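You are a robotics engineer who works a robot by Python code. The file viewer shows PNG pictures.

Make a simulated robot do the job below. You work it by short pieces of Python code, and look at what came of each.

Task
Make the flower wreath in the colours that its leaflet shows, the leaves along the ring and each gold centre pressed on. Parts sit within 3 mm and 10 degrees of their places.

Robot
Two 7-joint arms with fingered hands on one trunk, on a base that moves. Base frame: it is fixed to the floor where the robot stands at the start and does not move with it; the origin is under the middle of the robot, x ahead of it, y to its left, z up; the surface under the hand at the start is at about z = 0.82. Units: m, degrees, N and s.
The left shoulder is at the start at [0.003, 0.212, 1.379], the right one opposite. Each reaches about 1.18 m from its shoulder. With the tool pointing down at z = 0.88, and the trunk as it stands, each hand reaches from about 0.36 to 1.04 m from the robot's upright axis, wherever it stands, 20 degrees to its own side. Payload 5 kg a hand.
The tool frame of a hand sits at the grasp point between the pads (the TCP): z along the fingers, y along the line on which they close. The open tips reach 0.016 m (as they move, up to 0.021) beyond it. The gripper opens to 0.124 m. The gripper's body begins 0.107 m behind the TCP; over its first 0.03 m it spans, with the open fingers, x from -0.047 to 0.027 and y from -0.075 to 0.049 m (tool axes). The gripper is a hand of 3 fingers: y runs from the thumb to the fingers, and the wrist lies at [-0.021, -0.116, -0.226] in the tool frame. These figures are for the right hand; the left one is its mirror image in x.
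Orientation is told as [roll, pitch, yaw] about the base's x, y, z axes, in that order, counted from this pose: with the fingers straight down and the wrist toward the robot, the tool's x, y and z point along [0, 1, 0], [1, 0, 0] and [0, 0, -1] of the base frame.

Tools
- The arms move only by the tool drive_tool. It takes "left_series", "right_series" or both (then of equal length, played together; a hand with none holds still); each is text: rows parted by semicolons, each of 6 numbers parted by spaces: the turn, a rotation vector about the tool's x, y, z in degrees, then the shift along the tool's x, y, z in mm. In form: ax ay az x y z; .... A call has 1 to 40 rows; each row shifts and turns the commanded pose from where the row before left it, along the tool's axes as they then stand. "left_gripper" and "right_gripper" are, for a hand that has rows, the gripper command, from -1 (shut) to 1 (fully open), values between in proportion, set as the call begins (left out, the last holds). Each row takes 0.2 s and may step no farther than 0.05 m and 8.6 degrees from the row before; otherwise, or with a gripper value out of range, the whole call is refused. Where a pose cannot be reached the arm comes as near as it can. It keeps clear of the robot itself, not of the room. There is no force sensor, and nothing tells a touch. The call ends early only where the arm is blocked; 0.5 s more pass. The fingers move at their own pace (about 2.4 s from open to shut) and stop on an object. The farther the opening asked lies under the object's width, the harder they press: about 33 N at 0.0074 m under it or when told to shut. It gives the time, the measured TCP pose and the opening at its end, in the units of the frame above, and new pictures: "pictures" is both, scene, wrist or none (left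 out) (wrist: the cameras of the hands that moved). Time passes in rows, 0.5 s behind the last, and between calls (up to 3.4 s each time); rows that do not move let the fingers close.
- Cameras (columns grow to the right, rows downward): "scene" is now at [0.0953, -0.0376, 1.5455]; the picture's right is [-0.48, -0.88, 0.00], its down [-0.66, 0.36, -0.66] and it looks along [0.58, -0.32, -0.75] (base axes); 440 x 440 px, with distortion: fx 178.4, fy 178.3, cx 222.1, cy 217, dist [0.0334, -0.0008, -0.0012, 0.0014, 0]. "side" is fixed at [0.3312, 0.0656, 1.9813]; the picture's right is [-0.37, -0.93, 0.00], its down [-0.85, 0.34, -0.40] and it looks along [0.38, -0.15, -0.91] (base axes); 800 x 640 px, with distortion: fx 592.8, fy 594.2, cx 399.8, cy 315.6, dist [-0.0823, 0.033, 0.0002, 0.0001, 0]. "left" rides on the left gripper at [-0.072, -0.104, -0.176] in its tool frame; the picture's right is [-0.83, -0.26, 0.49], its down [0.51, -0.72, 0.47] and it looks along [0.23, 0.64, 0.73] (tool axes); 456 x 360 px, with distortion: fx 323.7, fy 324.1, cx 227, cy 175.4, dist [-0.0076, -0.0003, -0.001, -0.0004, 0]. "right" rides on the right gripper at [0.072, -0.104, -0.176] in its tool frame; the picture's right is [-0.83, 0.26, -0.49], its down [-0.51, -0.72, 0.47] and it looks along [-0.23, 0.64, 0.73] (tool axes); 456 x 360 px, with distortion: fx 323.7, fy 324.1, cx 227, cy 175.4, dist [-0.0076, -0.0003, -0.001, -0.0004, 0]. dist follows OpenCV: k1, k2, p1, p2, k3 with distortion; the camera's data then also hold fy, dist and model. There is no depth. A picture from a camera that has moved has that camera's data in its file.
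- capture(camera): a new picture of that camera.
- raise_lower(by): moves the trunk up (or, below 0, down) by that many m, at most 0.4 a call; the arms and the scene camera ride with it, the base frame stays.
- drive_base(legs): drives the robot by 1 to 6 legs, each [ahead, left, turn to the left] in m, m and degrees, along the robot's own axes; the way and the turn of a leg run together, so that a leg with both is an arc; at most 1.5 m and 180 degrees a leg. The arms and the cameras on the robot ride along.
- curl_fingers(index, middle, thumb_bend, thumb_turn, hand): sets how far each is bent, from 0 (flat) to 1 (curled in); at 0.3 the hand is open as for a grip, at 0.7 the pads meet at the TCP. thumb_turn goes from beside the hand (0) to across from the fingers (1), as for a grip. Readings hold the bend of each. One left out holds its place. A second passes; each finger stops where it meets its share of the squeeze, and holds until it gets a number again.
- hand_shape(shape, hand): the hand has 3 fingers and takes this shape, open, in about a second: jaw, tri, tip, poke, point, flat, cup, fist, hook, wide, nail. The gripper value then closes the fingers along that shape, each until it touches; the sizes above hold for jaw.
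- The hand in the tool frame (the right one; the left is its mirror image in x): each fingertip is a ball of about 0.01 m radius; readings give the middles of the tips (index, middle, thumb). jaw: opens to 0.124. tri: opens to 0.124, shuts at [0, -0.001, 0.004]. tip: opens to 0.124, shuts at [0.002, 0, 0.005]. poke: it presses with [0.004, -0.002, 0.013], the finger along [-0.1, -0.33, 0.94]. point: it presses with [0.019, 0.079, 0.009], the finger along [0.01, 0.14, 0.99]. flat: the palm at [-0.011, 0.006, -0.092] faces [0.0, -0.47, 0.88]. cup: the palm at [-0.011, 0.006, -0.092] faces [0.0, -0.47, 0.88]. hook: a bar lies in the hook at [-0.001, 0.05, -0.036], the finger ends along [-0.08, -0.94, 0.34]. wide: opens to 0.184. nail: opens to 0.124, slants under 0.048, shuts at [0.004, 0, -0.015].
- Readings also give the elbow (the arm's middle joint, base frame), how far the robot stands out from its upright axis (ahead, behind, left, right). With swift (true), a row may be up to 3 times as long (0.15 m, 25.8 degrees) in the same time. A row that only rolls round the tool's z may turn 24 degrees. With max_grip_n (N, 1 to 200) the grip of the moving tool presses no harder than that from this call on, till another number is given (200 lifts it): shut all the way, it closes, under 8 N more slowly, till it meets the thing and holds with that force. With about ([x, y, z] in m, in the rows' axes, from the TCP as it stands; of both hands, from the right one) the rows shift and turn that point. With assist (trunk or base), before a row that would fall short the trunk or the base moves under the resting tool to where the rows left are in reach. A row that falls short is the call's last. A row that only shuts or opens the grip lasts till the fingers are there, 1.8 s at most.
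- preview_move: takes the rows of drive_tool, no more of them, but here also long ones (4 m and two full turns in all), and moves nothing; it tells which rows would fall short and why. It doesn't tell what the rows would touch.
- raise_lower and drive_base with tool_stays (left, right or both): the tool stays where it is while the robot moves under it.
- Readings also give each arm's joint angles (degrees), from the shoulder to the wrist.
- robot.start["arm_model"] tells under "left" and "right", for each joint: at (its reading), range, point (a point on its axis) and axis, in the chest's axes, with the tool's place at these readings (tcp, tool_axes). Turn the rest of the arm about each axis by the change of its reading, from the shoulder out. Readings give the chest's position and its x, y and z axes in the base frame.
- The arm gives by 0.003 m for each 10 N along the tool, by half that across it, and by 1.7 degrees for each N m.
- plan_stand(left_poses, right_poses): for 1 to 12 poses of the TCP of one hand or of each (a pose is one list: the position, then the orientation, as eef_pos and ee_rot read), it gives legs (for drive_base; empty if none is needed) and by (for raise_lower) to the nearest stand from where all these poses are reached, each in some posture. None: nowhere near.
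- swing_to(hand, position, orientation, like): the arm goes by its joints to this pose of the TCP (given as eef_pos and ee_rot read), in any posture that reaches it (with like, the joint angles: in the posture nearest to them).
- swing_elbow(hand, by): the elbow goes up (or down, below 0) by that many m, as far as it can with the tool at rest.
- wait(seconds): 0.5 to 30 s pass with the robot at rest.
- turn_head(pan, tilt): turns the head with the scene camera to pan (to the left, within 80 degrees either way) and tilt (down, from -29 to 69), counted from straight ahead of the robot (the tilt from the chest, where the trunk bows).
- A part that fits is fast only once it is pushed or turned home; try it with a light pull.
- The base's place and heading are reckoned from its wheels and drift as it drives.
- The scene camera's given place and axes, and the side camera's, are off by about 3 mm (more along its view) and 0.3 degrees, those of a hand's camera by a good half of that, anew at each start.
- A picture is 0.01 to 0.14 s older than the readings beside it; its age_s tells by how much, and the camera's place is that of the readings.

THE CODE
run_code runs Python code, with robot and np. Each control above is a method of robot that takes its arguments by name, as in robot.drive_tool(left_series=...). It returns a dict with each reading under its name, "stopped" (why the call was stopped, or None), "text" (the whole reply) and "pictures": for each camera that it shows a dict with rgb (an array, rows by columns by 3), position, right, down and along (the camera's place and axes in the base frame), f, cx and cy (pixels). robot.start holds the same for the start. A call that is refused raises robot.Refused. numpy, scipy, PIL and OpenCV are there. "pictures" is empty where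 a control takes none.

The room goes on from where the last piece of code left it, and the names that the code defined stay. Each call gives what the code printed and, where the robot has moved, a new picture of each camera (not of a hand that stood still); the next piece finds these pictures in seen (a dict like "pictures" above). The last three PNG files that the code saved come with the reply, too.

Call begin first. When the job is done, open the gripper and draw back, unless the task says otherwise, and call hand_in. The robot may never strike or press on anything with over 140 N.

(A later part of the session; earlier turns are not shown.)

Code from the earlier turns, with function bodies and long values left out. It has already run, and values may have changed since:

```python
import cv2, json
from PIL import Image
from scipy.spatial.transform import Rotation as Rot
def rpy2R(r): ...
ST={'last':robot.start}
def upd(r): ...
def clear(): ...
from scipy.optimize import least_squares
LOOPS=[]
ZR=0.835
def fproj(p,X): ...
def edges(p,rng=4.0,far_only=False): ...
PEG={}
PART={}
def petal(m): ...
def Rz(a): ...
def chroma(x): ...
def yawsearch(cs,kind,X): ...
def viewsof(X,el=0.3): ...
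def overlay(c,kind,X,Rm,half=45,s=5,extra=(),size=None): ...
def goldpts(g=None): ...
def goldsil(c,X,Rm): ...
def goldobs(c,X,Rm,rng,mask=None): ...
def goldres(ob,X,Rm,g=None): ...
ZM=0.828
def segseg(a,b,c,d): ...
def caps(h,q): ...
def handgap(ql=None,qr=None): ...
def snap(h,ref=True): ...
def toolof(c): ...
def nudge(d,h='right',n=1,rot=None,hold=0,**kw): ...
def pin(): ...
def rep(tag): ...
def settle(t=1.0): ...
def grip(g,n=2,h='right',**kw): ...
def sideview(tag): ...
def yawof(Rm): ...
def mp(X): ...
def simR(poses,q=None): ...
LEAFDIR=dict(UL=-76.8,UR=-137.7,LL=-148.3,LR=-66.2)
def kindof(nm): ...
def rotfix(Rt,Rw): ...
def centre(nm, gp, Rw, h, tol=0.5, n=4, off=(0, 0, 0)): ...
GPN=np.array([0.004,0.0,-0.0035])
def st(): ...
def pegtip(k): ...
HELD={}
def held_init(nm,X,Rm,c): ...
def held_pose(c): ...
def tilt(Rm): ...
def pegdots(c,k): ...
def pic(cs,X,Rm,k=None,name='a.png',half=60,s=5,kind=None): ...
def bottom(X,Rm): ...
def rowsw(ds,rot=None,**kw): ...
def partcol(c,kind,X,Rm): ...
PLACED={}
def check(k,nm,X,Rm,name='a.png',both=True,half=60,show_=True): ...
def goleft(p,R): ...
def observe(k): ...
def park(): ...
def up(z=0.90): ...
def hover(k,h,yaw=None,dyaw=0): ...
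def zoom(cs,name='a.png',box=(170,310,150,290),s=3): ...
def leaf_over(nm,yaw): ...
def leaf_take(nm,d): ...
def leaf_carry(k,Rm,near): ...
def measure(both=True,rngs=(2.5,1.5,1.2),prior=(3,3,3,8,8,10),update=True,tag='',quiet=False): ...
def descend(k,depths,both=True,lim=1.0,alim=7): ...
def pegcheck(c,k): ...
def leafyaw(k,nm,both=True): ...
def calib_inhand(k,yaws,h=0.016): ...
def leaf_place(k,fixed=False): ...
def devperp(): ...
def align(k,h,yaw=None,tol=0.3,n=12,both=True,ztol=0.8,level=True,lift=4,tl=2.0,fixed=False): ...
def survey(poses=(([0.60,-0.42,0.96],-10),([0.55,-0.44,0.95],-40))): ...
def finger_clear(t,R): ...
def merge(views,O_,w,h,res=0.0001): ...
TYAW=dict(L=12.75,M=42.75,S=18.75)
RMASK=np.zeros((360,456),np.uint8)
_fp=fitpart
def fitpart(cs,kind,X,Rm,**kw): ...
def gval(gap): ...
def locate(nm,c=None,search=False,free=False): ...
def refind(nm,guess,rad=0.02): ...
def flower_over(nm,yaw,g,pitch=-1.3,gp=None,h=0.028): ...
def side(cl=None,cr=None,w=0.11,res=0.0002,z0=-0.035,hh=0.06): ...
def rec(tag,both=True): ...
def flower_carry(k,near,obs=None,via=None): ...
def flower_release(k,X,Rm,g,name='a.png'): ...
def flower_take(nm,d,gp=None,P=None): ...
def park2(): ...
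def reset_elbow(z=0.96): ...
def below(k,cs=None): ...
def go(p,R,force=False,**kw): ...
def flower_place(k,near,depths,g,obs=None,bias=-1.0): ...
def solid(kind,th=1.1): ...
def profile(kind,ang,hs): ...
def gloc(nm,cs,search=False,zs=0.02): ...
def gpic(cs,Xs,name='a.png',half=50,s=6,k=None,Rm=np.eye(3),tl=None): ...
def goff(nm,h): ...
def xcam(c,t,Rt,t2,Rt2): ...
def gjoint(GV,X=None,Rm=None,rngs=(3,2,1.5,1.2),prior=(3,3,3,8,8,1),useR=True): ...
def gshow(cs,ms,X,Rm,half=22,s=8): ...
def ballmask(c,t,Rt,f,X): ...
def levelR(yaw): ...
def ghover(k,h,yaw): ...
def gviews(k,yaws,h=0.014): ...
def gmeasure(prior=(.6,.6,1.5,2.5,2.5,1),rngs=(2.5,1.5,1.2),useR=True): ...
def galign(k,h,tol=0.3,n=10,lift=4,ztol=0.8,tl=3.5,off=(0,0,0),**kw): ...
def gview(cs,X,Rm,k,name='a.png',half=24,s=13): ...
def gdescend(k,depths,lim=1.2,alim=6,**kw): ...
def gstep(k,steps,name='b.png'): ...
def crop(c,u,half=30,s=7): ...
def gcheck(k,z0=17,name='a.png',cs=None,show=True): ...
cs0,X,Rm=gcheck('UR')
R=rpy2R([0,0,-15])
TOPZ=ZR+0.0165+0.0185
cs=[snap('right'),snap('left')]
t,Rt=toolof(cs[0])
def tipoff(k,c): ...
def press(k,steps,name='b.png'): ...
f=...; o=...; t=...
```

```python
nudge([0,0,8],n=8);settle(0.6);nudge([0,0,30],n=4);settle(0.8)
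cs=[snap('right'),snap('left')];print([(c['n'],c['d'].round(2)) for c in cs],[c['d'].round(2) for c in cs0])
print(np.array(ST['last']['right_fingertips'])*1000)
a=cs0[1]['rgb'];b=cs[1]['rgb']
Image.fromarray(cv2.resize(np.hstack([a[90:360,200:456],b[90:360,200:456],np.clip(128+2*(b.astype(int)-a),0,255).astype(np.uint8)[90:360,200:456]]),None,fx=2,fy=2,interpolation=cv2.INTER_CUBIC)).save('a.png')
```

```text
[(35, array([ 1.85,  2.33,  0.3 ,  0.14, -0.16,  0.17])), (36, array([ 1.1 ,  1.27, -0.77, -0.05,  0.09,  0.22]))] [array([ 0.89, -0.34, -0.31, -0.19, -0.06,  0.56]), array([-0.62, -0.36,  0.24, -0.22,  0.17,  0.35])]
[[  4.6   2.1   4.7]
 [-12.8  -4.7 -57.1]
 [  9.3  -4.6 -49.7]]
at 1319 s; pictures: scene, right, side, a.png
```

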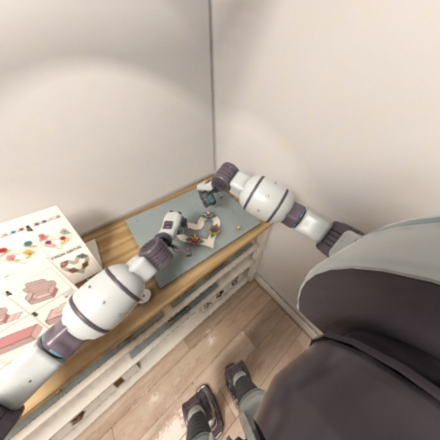

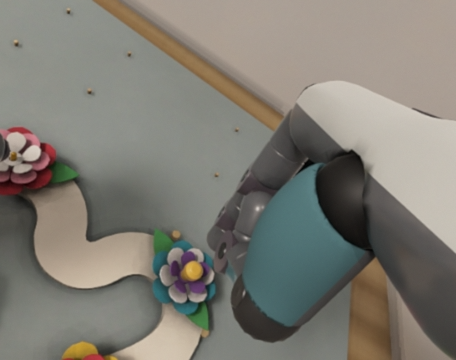

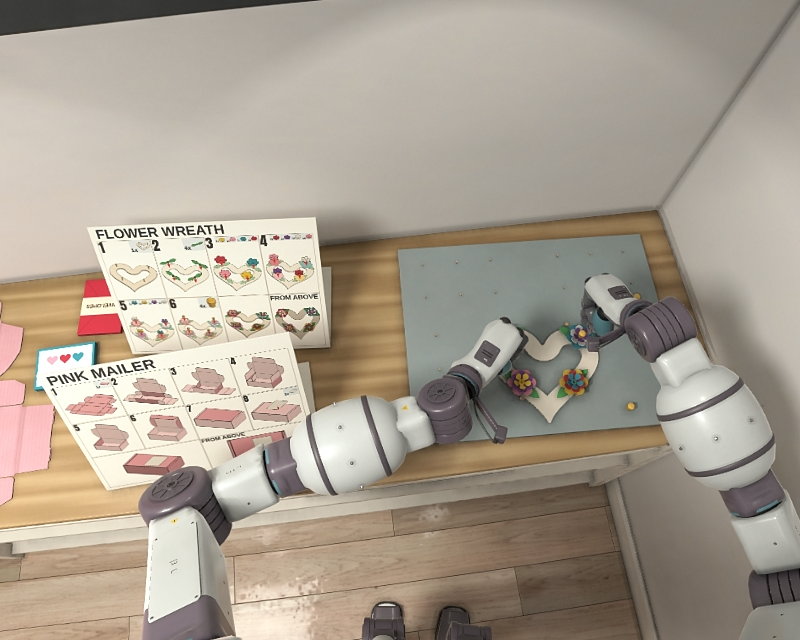

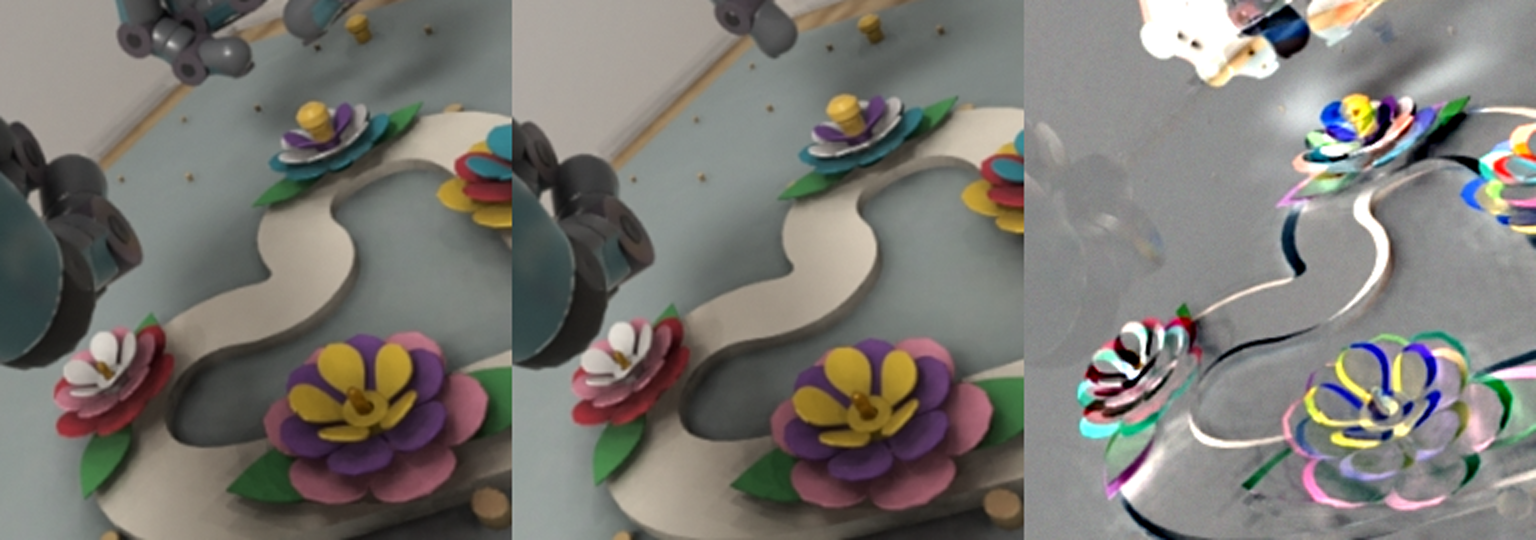

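```python
import copy
RING0=dict(LOOPS=[L_.copy() for L_ in LOOPS],PEG={k:v.copy() for k,v in PEG.items()},LEAFDIR=dict(LEAFDIR),TYAW=dict(TYAW))
RC=np.mean([v[:2] for v in PEG.values()],0);RINGT=np.zeros(3)
def setring(y):
    global LOOPS,RINGT
    A_=Rz(y[2])[:2,:2];T_=lambda P_:(P_-RC)@A_.T+RC+np.array(y[:2])/1000
    d=y[2]-RINGT[2]
    LOOPS=[T_(L_) for L_ in RING0['LOOPS']]
    for k in PEG: PEG[k]=np.r_[T_(RING0['PEG'][k][:2]),RING0['PEG'][k][2:]];LEAFDIR[k]=RING0['LEAFDIR'][k]+y[2]
    for k in TYAW: TYAW[k]=RING0['TYAW'][k]+y[2]
    for nm,(k,X,Rm) in list(PLACED.items()): PLACED[nm]=(k,np.r_[PEG[k][:2],X[2]],Rz(d)@Rm)
    RINGT=np.array(y,float)
def fitring(cams,rngs=(10,7,4,2,1.5)):
    P0=np.vstack(RING0['LOOPS'])
    for rng in rngs:
        es=[(c,edges(c,rng)) for c in cams]
        def res(y):
            Q=(P0-RC)@Rz(y[2])[:2,:2].T+RC+y[:2]/1000
            return np.concatenate([((fproj(c,np.c_[Q[e[:,0].astype(int)],np.full(len(e),ZR)])-e[:,1:3])*e[:,3:5]).sum(1) for c,e in es if len(e)])
        s_=least_squares(res,RINGT.copy(),loss='cauchy',f_scale=max(0.4,rng/5));setring(s_.x)
    print('  ring shift mm/deg',RINGT.round(2),[len(e) for c,e in es],'med %.2f'%np.median(np.abs(s_.fun)))
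from scipy.optimize import least_squares
cl=dict(cs0[1]);cl['rgb']=cs[1]['rgb']
setring([-3,-1,-3.0])
fitring([cl])
cs=[snap('right'),snap('left')];print([(c['n'],c['d'].round(2)) for c in cs])
print({k:((PEG[k]-RING0['PEG'][k])[:2]*1000).round(1) for k in PEG})
ims=[]
for c in cs:
    im=cv2.resize(c['rgb'],None,fx=2,fy=2,interpolation=cv2.INTER_CUBIC);P_=np.vstack(LOOPS)[::3]
    for u in fproj(c,np.c_[P_,np.full(len(P_),ZR)]): cv2.circle(im,(int(u[0]*2+.5),int(u[1]*2+.5)),1,(255,0,0),-1)
    for k in PEG:
        u=fproj(c,pegtip(k));cv2.circle(im,(int(u[0]*2+.5),int(u[1]*2+.5)),2,(0,255,255),-1)
    ims.append(im[200:,:520] if c['hand']=='right' else im[200:,392:])
Image.fromarray(np.hstack(ims)).save('b.png')
_,X,Rm=gcheck('UR',cs=cs)
```

```text
ring shift mm/deg [-2.6  -0.25 -4.14] [167] med 0.10
[(131, array([-0.51,  0.01, -0.47, -0.08,  0.09,  0.27])), (167, array([-0.68, -0.2 ,  0.56, -0.14,  0.14,  0.29]))]
{'UL': array([ 1.5, -5.5]), 'UR': array([-9. , -1.8]), 'LL': array([2.2, 1.9]), 'LR': array([-5. ,  4.4])}
  gold on UR xy [-0.12  0.47] bottom over ring 16.53 tilt [ 0.  -2.8] [33, 53] 0.13 0.08
at 1319 s; pictures: b.png, a.png
```

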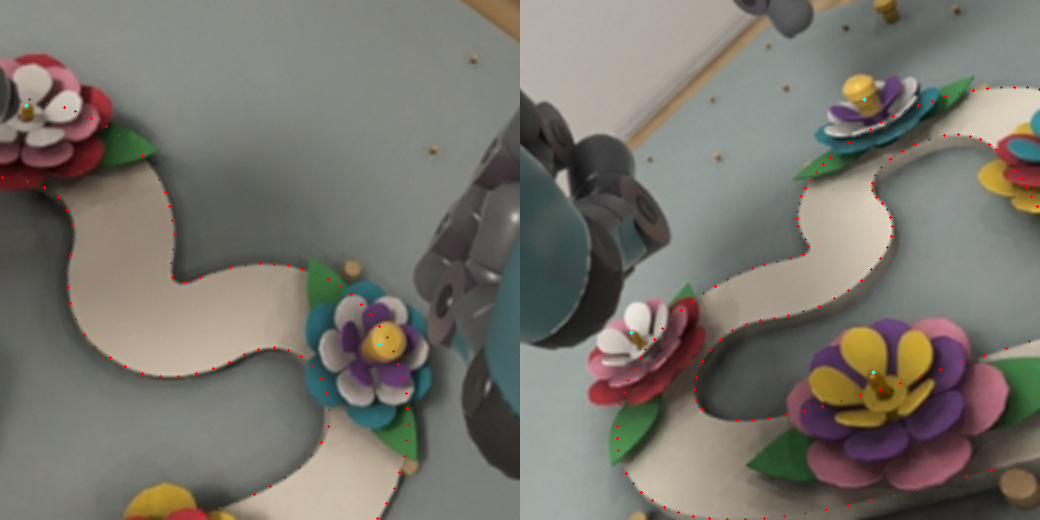

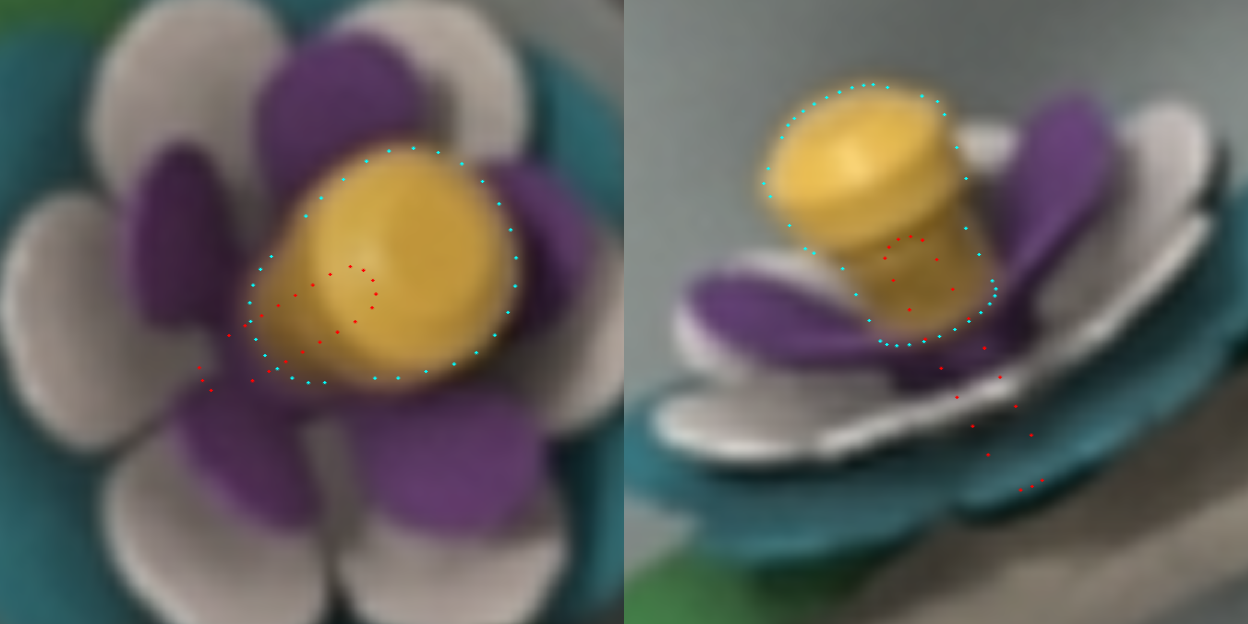

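```python
up(0.925)
upd(robot.hand_shape(shape='nail',hand='right'));grip(-0.70,8);settle(0.8);st()
def gcentre(k,h,Rw,n=4,tol=0.6):
    for i in range(n):
        c=snap('right');t,Rt=toolof(c);d=(np.r_[PEG[k][:2],ZR+0.0163+h/1000]-t-Rt@GPN)*1000;print('  to go',d.round(2),c['n'])
        if np.abs(d).max()<tol or i==n-1: break
        nudge(d*np.where(np.abs(d)>1.5,1,0.7),n=max(1,int(np.abs(d).max()/4)));settle(0.8)
Rw=rpy2R([0,-1.3,-10])
go(np.r_[PEG['UR'][:2],ZR+0.0163+0.028]-Rw@GPN,Rw);settle()
gcentre('UR',26,Rw);gcentre('UR',12.5,Rw,n=3,tol=0.8)
cs=[snap('right'),snap('left')];gpic(cs,[X,X],half=40,s=8);st()
```

```text
pos [0.6242, -0.448, 0.9243] [-0.2, 0.0, -15.1] open 19.3 idx [  4.8  19.8 -15.3] thb [  2.8 -19.4 -16. ]
  go [0.6182, -0.4483, 0.8776] [0.2, -1.5, -10.0] elbow v -0.428 z 1.06 wrist v -0.313 gap 0.098 leaflet 0.434 limit 40
  to go [-0.46 -1.81 -3.68] 137
  to go [ 0.85  0.27 -0.08] 134
  to go [-0.65  0.55  0.1 ] 133
  to go [-0.63  0.57  0.06] 133
  to go [ -0.63   0.57 -13.45] 131
  to go [-0.31  0.03  0.89] 128
  to go [ 0.28 -0.19  0.42] 124
  pos [0.6167, -0.4497, 0.8587] [0.2, -1.4, -10.0] open 19.4 idx [  4.8  19.8 -15.3] thb [  2.8 -19.4 -16. ]
at 1335 s; pictures: scene, right, side, a.png
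```

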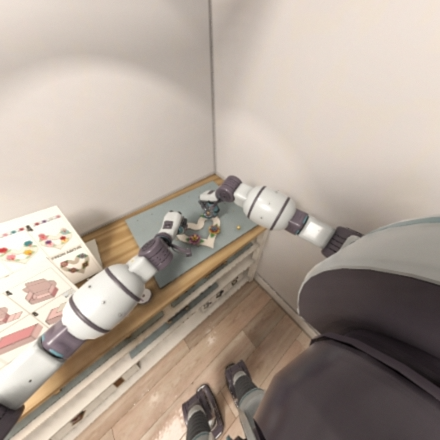

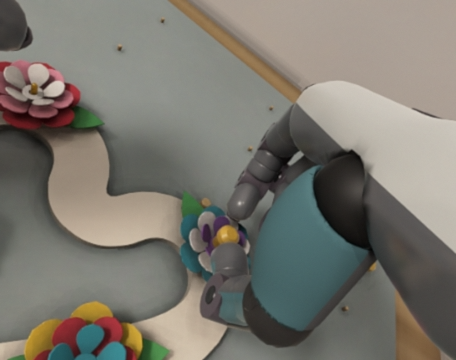

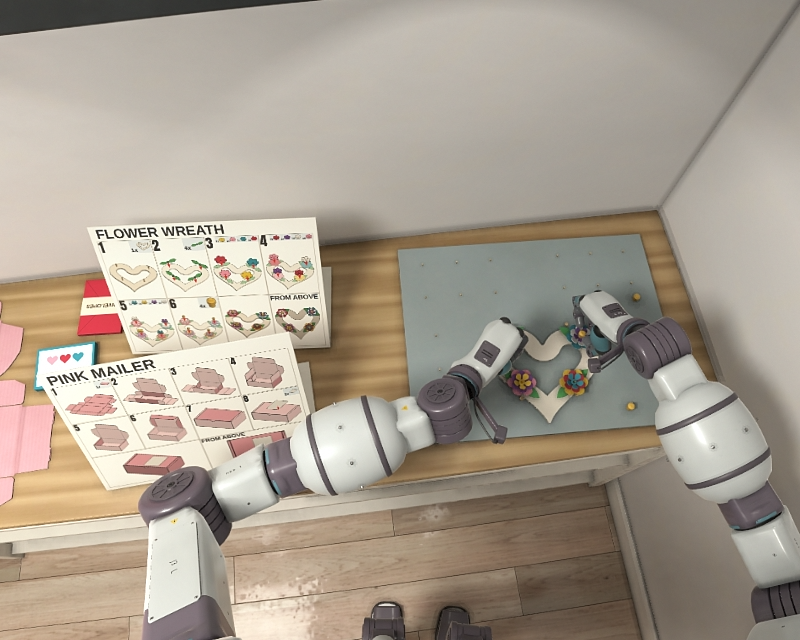

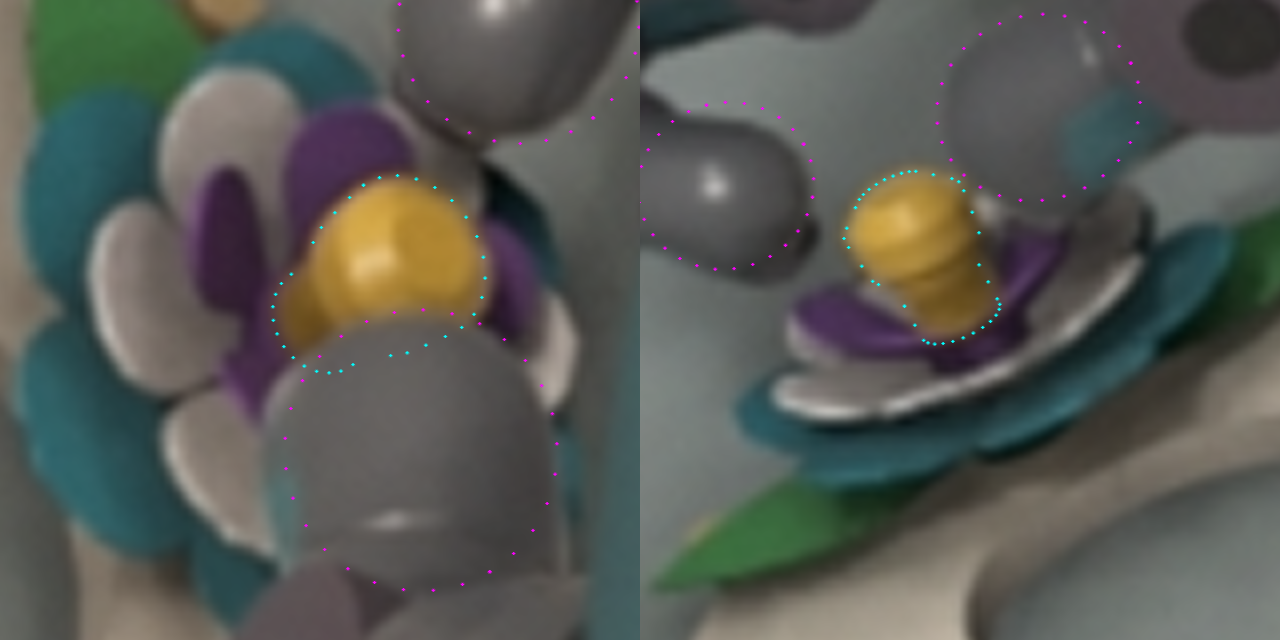

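```python
def pulltest(k,steps=(1.5,1.5),name='a.png'):
    c=snap('left');u=fproj(c,pegtip(k)+[0,0,-0.004]);ims=[crop(c,u,40,4)];raw=[c['rgb']]
    grip(-0.82,2,max_grip_n=4);grip(-1,3,max_grip_n=4);settle(1);st()
    for s in (0,)+tuple(steps):
        if s: nudge([0,0,s],n=2);settle(0.8);st()
        c=snap('left',False);ims.append(crop(c,u,40,4));raw.append(c['rgb'])
    df=[np.clip(128+2*(i.astype(int)-ims[1]),0,255).astype(np.uint8) for i in ims]
    Image.fromarray(np.vstack([np.hstack(ims),np.hstack(df)])).save(name);return raw
raw=pulltest('UR')
```

```text
pos [0.6169, -0.4498, 0.8588] [0.2, -1.4, -10.1] open 6.2 idx [  5.9  12.7 -14. ] thb [  3.4 -13.6 -15.7]
  pos [0.6163, -0.4489, 0.8617] [0.2, -1.6, -10.0] open 6.1 idx [  5.9  12.7 -14. ] thb [  3.4 -13.6 -15.7]
  pos [0.6163, -0.4507, 0.8622] [0.2, -1.5, -10.1] open 5.9 idx [  5.9  12.7 -14. ] thb [  3.4 -13.6 -15.7]
at 1342 s; pictures: scene, right, side, a.png
```

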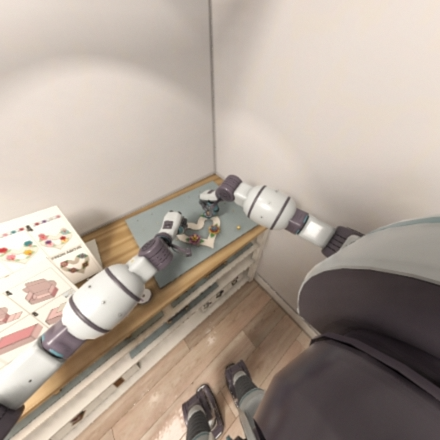

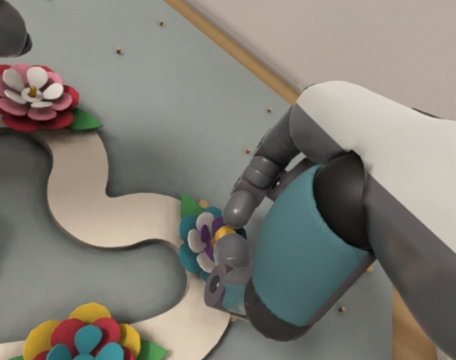

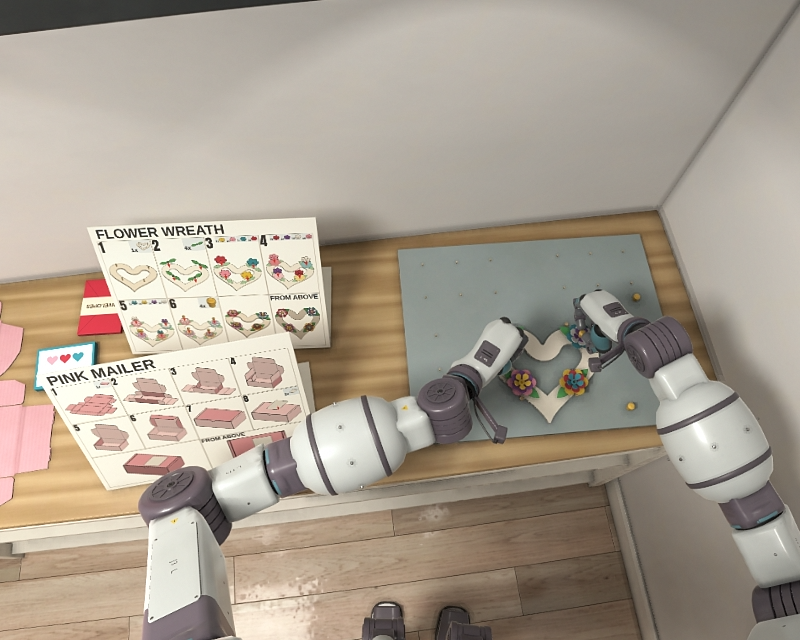

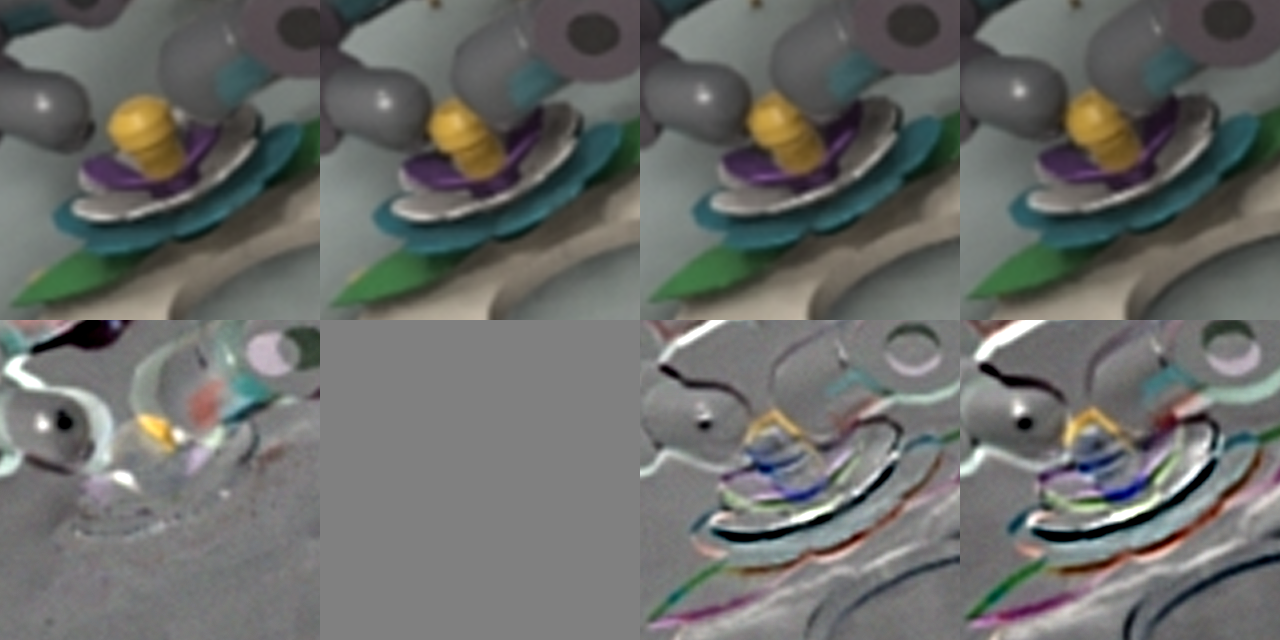

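```python
cl0=dict(cs[1])
nudge([0,0,-1.0]);settle(0.5)
nudge([9.0,1.8,0],n=8,rot=[0,0,3.5],about=list(GPN));settle(0.8)
nudge([0,0,-2.0],n=2);settle(0.6)
grip(-0.68,2);settle(0.6);nudge([0,0,40],n=7);settle(0.8)
def reg(cl0,guess=None):
    cl=dict(cl0);cl['rgb']=snap('left',False)['rgb']
    if guess is not None: setring(guess)
    fitring([cl]);cs=[snap('right'),snap('left')];print('  ',[(c['n'],c['d'].round(2)) for c in cs],{k:((PEG[k]-RING0['PEG'][k])[:2]*1000).round(1).tolist() for k in PEG});return cs
cs=reg(cl0,[1,0,-1])
_,X,Rm=gcheck('UR',cs=cs)
```

```text
ring shift mm/deg [-0.19  0.95 -0.78] [168] med 0.07
   [(128, array([ 0.18, -0.19, -0.12, -0.04, -0.07,  0.23])), (162, array([-0.66,  0.07,  0.65, -0.12,  0.1 ,  0.21]))] {'UL': [0.6, -0.0], 'UR': [-1.4, 0.6], 'LL': [0.7, 1.4], 'LR': [-0.7, 1.8]}
  gold on UR xy [-0.08  0.24] bottom over ring 16.74 tilt [-1.   0.9] [40, 51] 0.13 0.09
at 1351 s; pictures: scene, right, side, a.png
```

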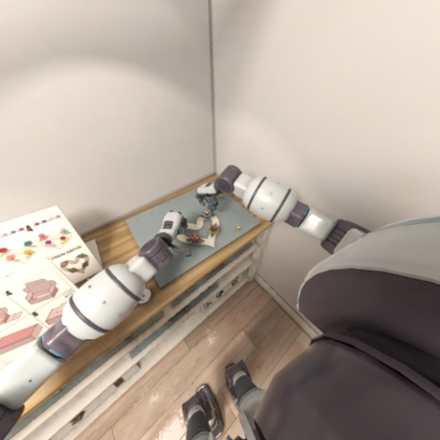

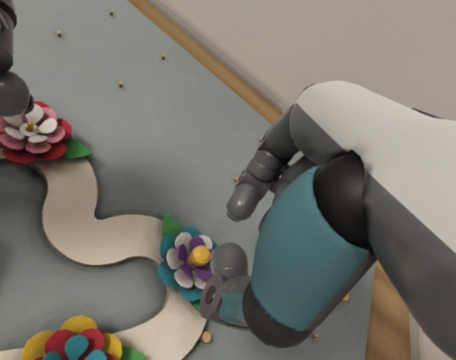

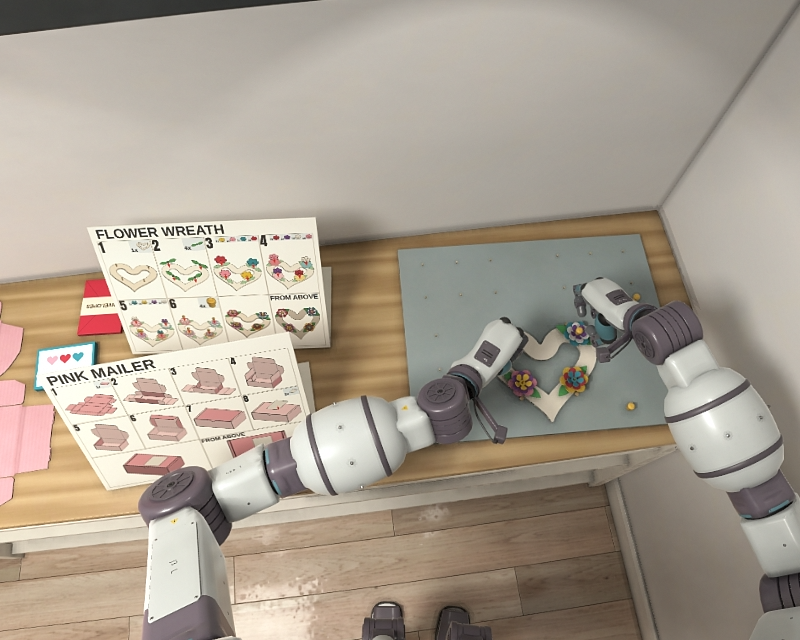

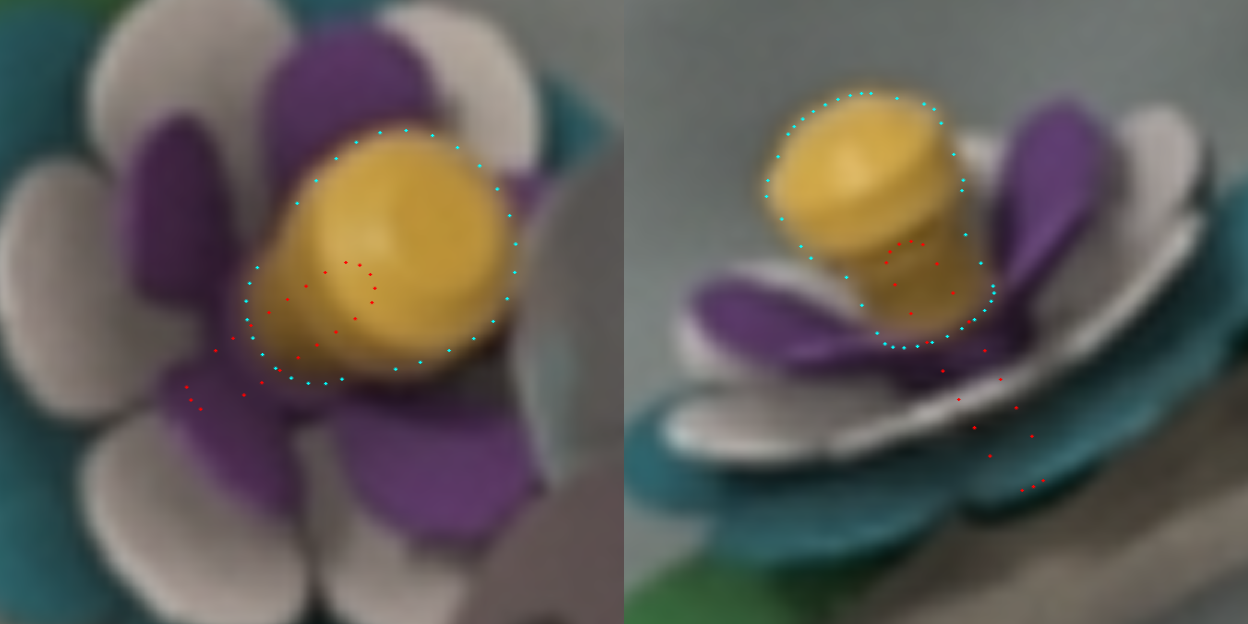

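```python
up(0.91);park();reset_elbow()
def gold_find(nm,c):
    u=fproj(c,PART[nm]+[0,0,0.011]);ch=chroma(c['rgb'].astype(np.float32)+1)
    m=((ch[...,2]<0.2)&(ch[...,0]>0.44)&(ch[...,1]>0.31)).astype(np.uint8)
    n,lab,stt,cen=cv2.connectedComponentsWithStats(m);ids=[i for i in range(1,n) if 120<stt[i,4]<900]
    i=min(ids,key=lambda i:np.linalg.norm(cen[i]-u));print('  blob',cen[i].round(1),stt[i,4],'expected',u.round(1))
    s_=least_squares(lambda y:fproj(c,np.r_[y,ZM+0.0115])-cen[i],PART[nm][:2]);PART[nm]=np.r_[s_.x,ZM]
    X,_,inf=gloc(nm,[c],search=True);PART[nm]=X;print('  ',nm,X*1000,inf['n'],inf['med'],'ring',c['n']);return X
def gold_over(nm,yaw):
    Rw=rpy2R([0,-1.3,yaw]);up(0.90)
    go(PART[nm]-Rw@GPN+[0,0,0.075],Rw,grip=-0.70);settle(1.0)
    c0=snap('right');gold_find(nm,c0)
    go(PART[nm]-Rw@GPN+[0,0,0.030],Rw);settle(1.0);st()
    c,X,d=goff(nm,28);PART[nm]=X
    gpic([c],[X],half=70,s=5);return c,X,d
c,X,d=gold_over('g2',-30);print(clear())
```

```text
parked [0.5329, -0.0878, 0.9991]
  go [0.6189, -0.383, 0.9209] [0.2, -0.2, -14.8] elbow v -0.437 z 1.05 wrist v -0.311 gap 0.152 leaflet 0.374 limit 34
   elbow v -0.295 z 0.962, wrist v -0.239
  blob [193.3 265.1] 242 expected [192.4 264.8]
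   g2 [ 447.7574 -472.6801  828.    ] [49] 0.12 ring 131
  pos [0.4446, -0.4776, 0.8547] [0.1, -1.1, -30.0] open 18.5 idx [  4.7  19.4 -14. ] thb [  3.5 -20.9 -16.7]
  to go [ 1.49  1.02 -2.25] [41] 0.12 ring 101
elbow v -0.312 z 0.963, wrist v -0.340
at 1362 s; pictures: scene, right, left, side, a.png
```

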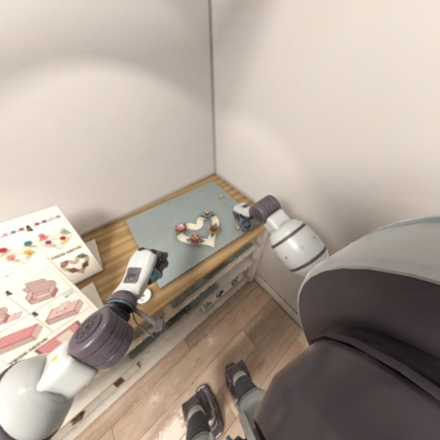

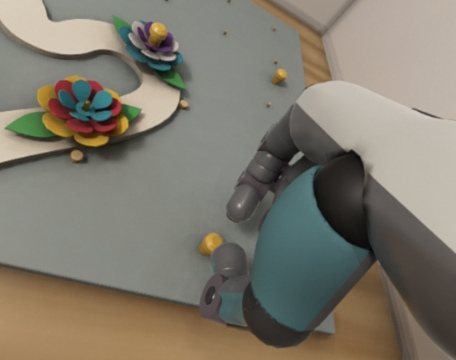

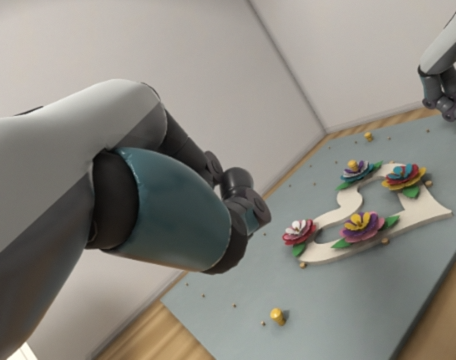

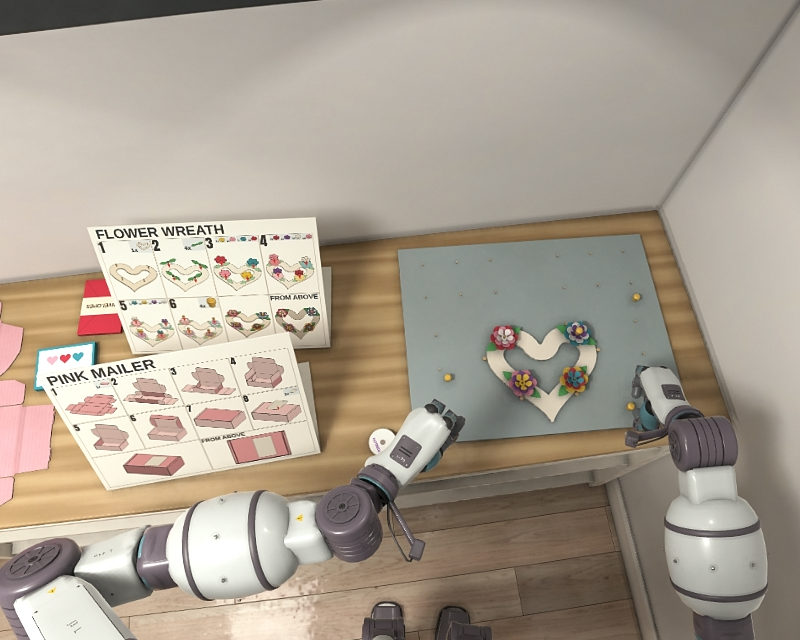

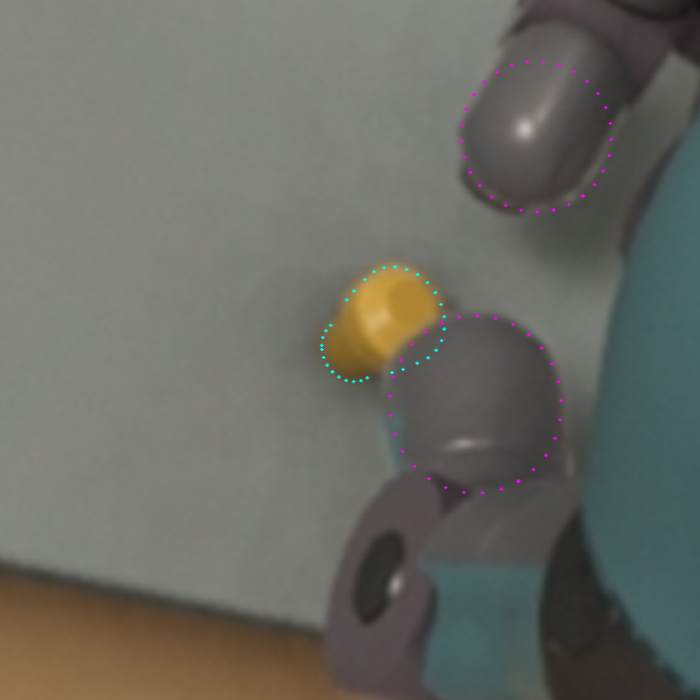

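```python
def gold_take(nm,d,h=11.6):
    nudge([d[0],d[1],d[2]-28+h+4.5],n=3);settle(0.8)
    for i in range(4):
        c1,X,d=goff(nm,h)
        if np.hypot(*d[:2])<0.8 and abs(d[2])<(0.7 if c1['n']>50 else 1.0): break
        if i<3: nudge([d[0]*.7,d[1]*.7,d[2]*(1 if abs(d[2])>2.5 else 0.6)],n=2);settle(0.8)
    held_init(nm,X,np.eye(3),c1)
    grip(-0.82,2,max_grip_n=4);grip(-1,3,max_grip_n=4);settle(1);st();c2=snap('right',False)
    nudge([0,0,3],n=3);settle(0.5);nudge([0,0,9],n=3);settle(0.8);st();c3=snap('right',False)
    Image.fromarray(np.hstack([crop(c,(231,236),half=28,s=7) for c in (c1,c2,c3)])).save('b.png')
    return 4.5<ST['last']['right_opening']*1000<9
print(gold_take('g2',d),HELD['p'])
```

```text
to go [ 0.3   0.13 -3.64] [28] 0.21 ring 103
  to go [-0.3   0.32 -0.52] [31] 0.19 ring 85
  pos [0.4477, -0.4767, 0.8361] [0.0, -1.1, -29.9] open 5.7 idx [  6.3  13.1 -14.7] thb [  2.7 -15.  -15.4]
  pos [0.4463, -0.4757, 0.8488] [0.1, -1.3, -30.0] open 5.1 idx [  6.3  13.1 -14.7] thb [  2.7 -15.  -15.4]
True [ 0.0041 -0.0007  0.0086]
at 1372 s; pictures: scene, right, side, b.png
```

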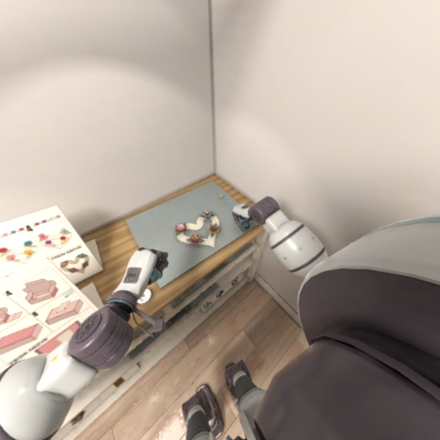

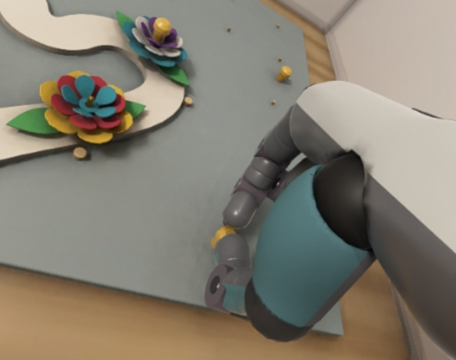

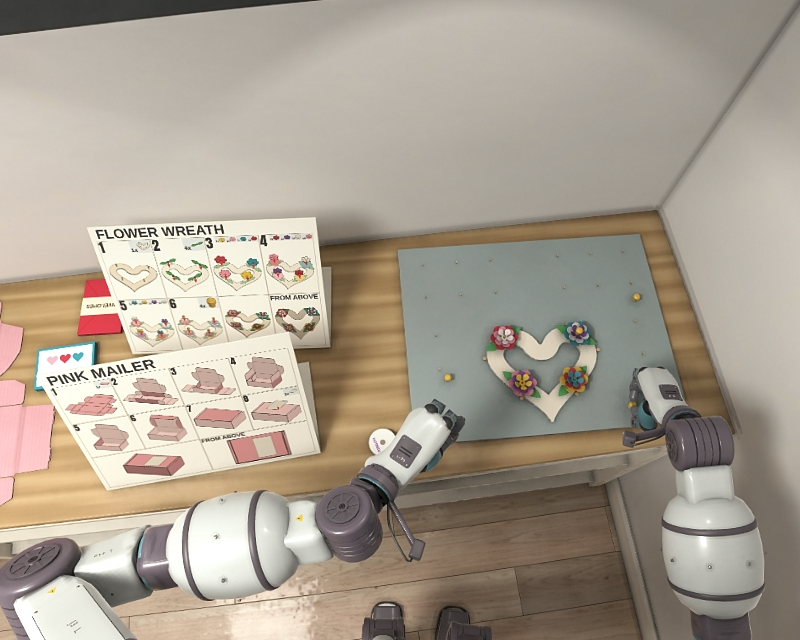

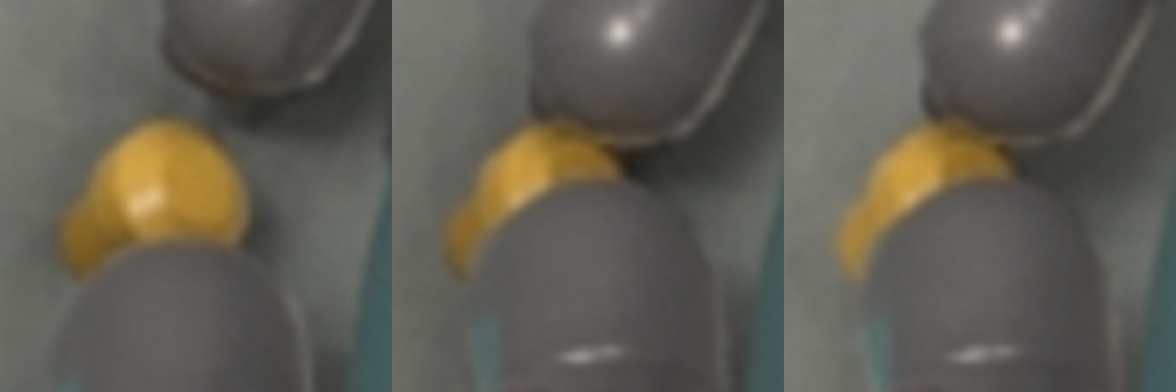

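```python
up(0.905)
hover('LR',0.04,yaw=-15);observe('LR')
GV=gviews('LR',(-38,-15,10),h=0.016)
cs,ms,X,Rm,inf,p,Rh=gjoint(GV);print(p*1000,tilt(Rm),inf)
_,_,X2,Rm2,inf,p2,Rh2=gjoint(GV,useR=False);print(p2*1000,tilt(Rm2),inf)
Image.fromarray(gshow(cs,ms,X,Rm)).save('a.png');st()
```

```text
left [0.581, -0.2631, 0.8835] leaflet 0.085 gap 0.067
-38 [224, 212] 0.0054 0.059 elbow v -0.250 z 0.927, wrist v -0.220
-15 [176, 214] 0.0055 0.069 elbow v -0.314 z 0.957, wrist v -0.268
10 [157, 211] 0.0055 0.058 elbow v -0.371 z 0.993, wrist v -0.318
[ 4.8218 -1.7792  8.7435] [1.7101 0.7344] {'n': [17, 24, 15, 24, 10, 42], 'med': 0.22, 'sd': array([0.09, 0.07, 0.06, 0.49, 0.65, 1.  ])}
[ 4.6344 -1.594   8.8265] [ 1.2652 -0.2484] {'n': [30, 26, 40], 'med': 0.16, 'sd': array([0.17, 0.12, 0.06, 0.78, 1.03, 1.  ])}
  pos [0.5384, -0.3937, 0.8818] [0.1, -1.2, 10.3] open 5.5 idx [  5.9  11.9 -14.1] thb [  2.8 -15.5 -17.2]
at 1385 s; pictures: scene, right, left, side, a.png
```

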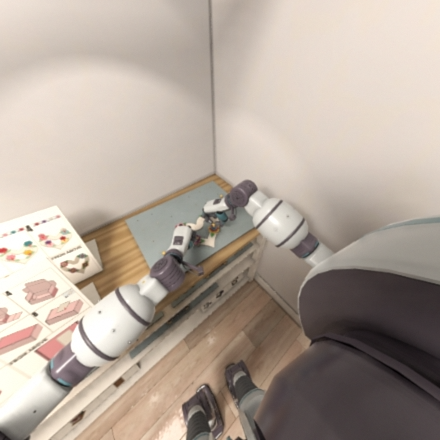

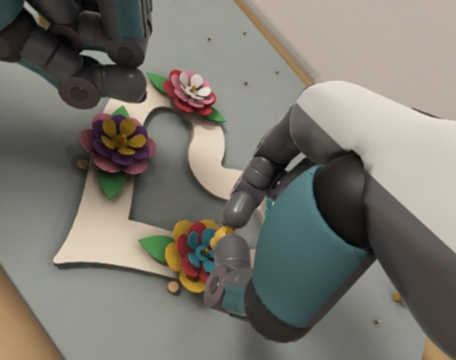

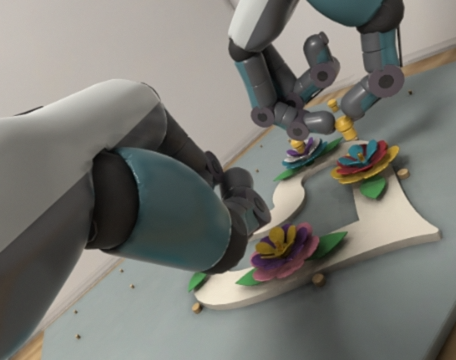

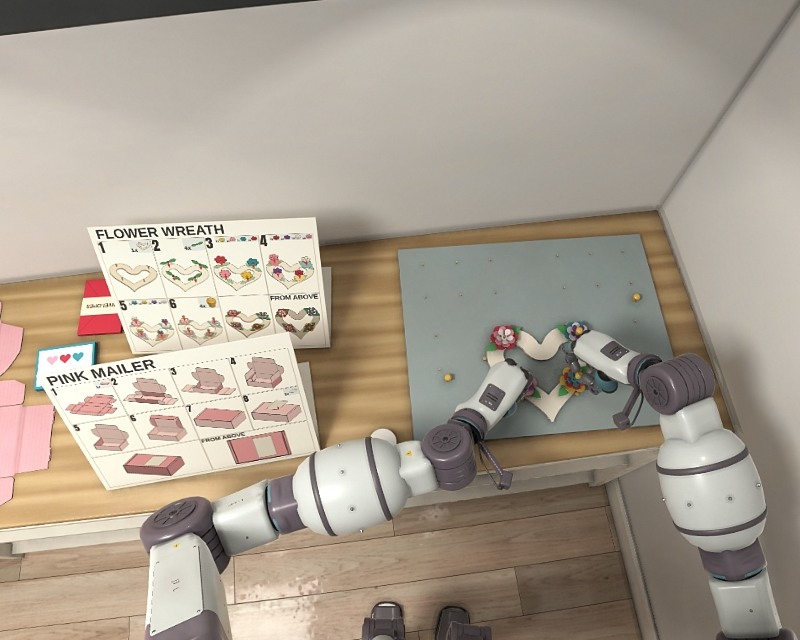

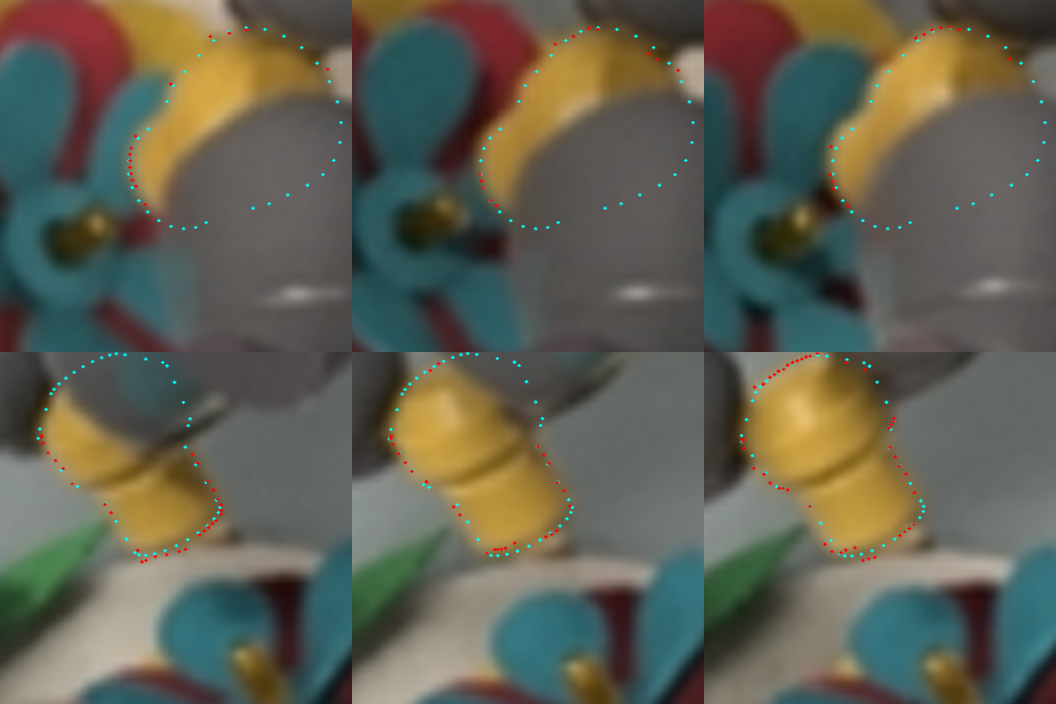

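```python
HELD['p']=(p+p2)/2;HELD['R']=Rot.from_matrix([Rh,Rh2]).mean().as_matrix()
ghover('LR',0.006,3);settle()
ok,cs,X,Rm=galign('LR',0.0018,prior=(.25,.25,.6,1,1,1));print(ok);gview(cs,X,Rm,'LR')
```

```text
err [-0.4  -1.42 -4.53] tilt [-1.3  0.7] shift [ 0.63 -0.2  -0.67] n [21, 38] med 0.24 open 5.5
   err [-0.46  0.3  -0.6 ] tilt [-1.1  0.9] shift [0.37 0.12 0.14] n [22, 26] med 0.2 open 5.5
   err [-0.38  0.32  0.16] tilt [-1.1  0.6] shift [0.5  0.17 0.14] n [21, 27] med 0.23 open 5.5
   err [ 0.17 -0.14  0.91] tilt [-0.3  0.7] shift [0.27 0.22 0.52] n [18, 25] med 0.15 open 5.5
   err [ 0.59 -0.27 -0.93] tilt [-0.3  0.7] shift [ 0.37 -0.02  0.24] n [23, 26] med 0.16 open 5.5
   err [ 0.21  0.65 -0.8 ] tilt [-0.2  1. ] shift [ 0.39 -0.1   0.1 ] n [19, 20] med 0.17 open 5.5
   err [-0.7  -0.16  0.01] tilt [-0.4  1. ] shift [0.33 0.   0.26] n [22, 31] med 0.17 open 5.5
   err [-0.39 -0.25 -0.43] tilt [-1.3  0.4] shift [ 0.54  0.19 -0.08] n [25, 26] med 0.22 open 5.5
   err [0.45 0.56 0.88] tilt [-0.1  0.6] shift [0.44 0.08 0.33] n [22, 24] med 0.17 open 5.5
   err [-0.12  0.02 -0.88] tilt [-0.1  0.8] shift [ 0.36 -0.02  0.42] n [20, 29] med 0.17 open 5.5
False
at 1409 s; pictures: scene, right, side, a.png
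```

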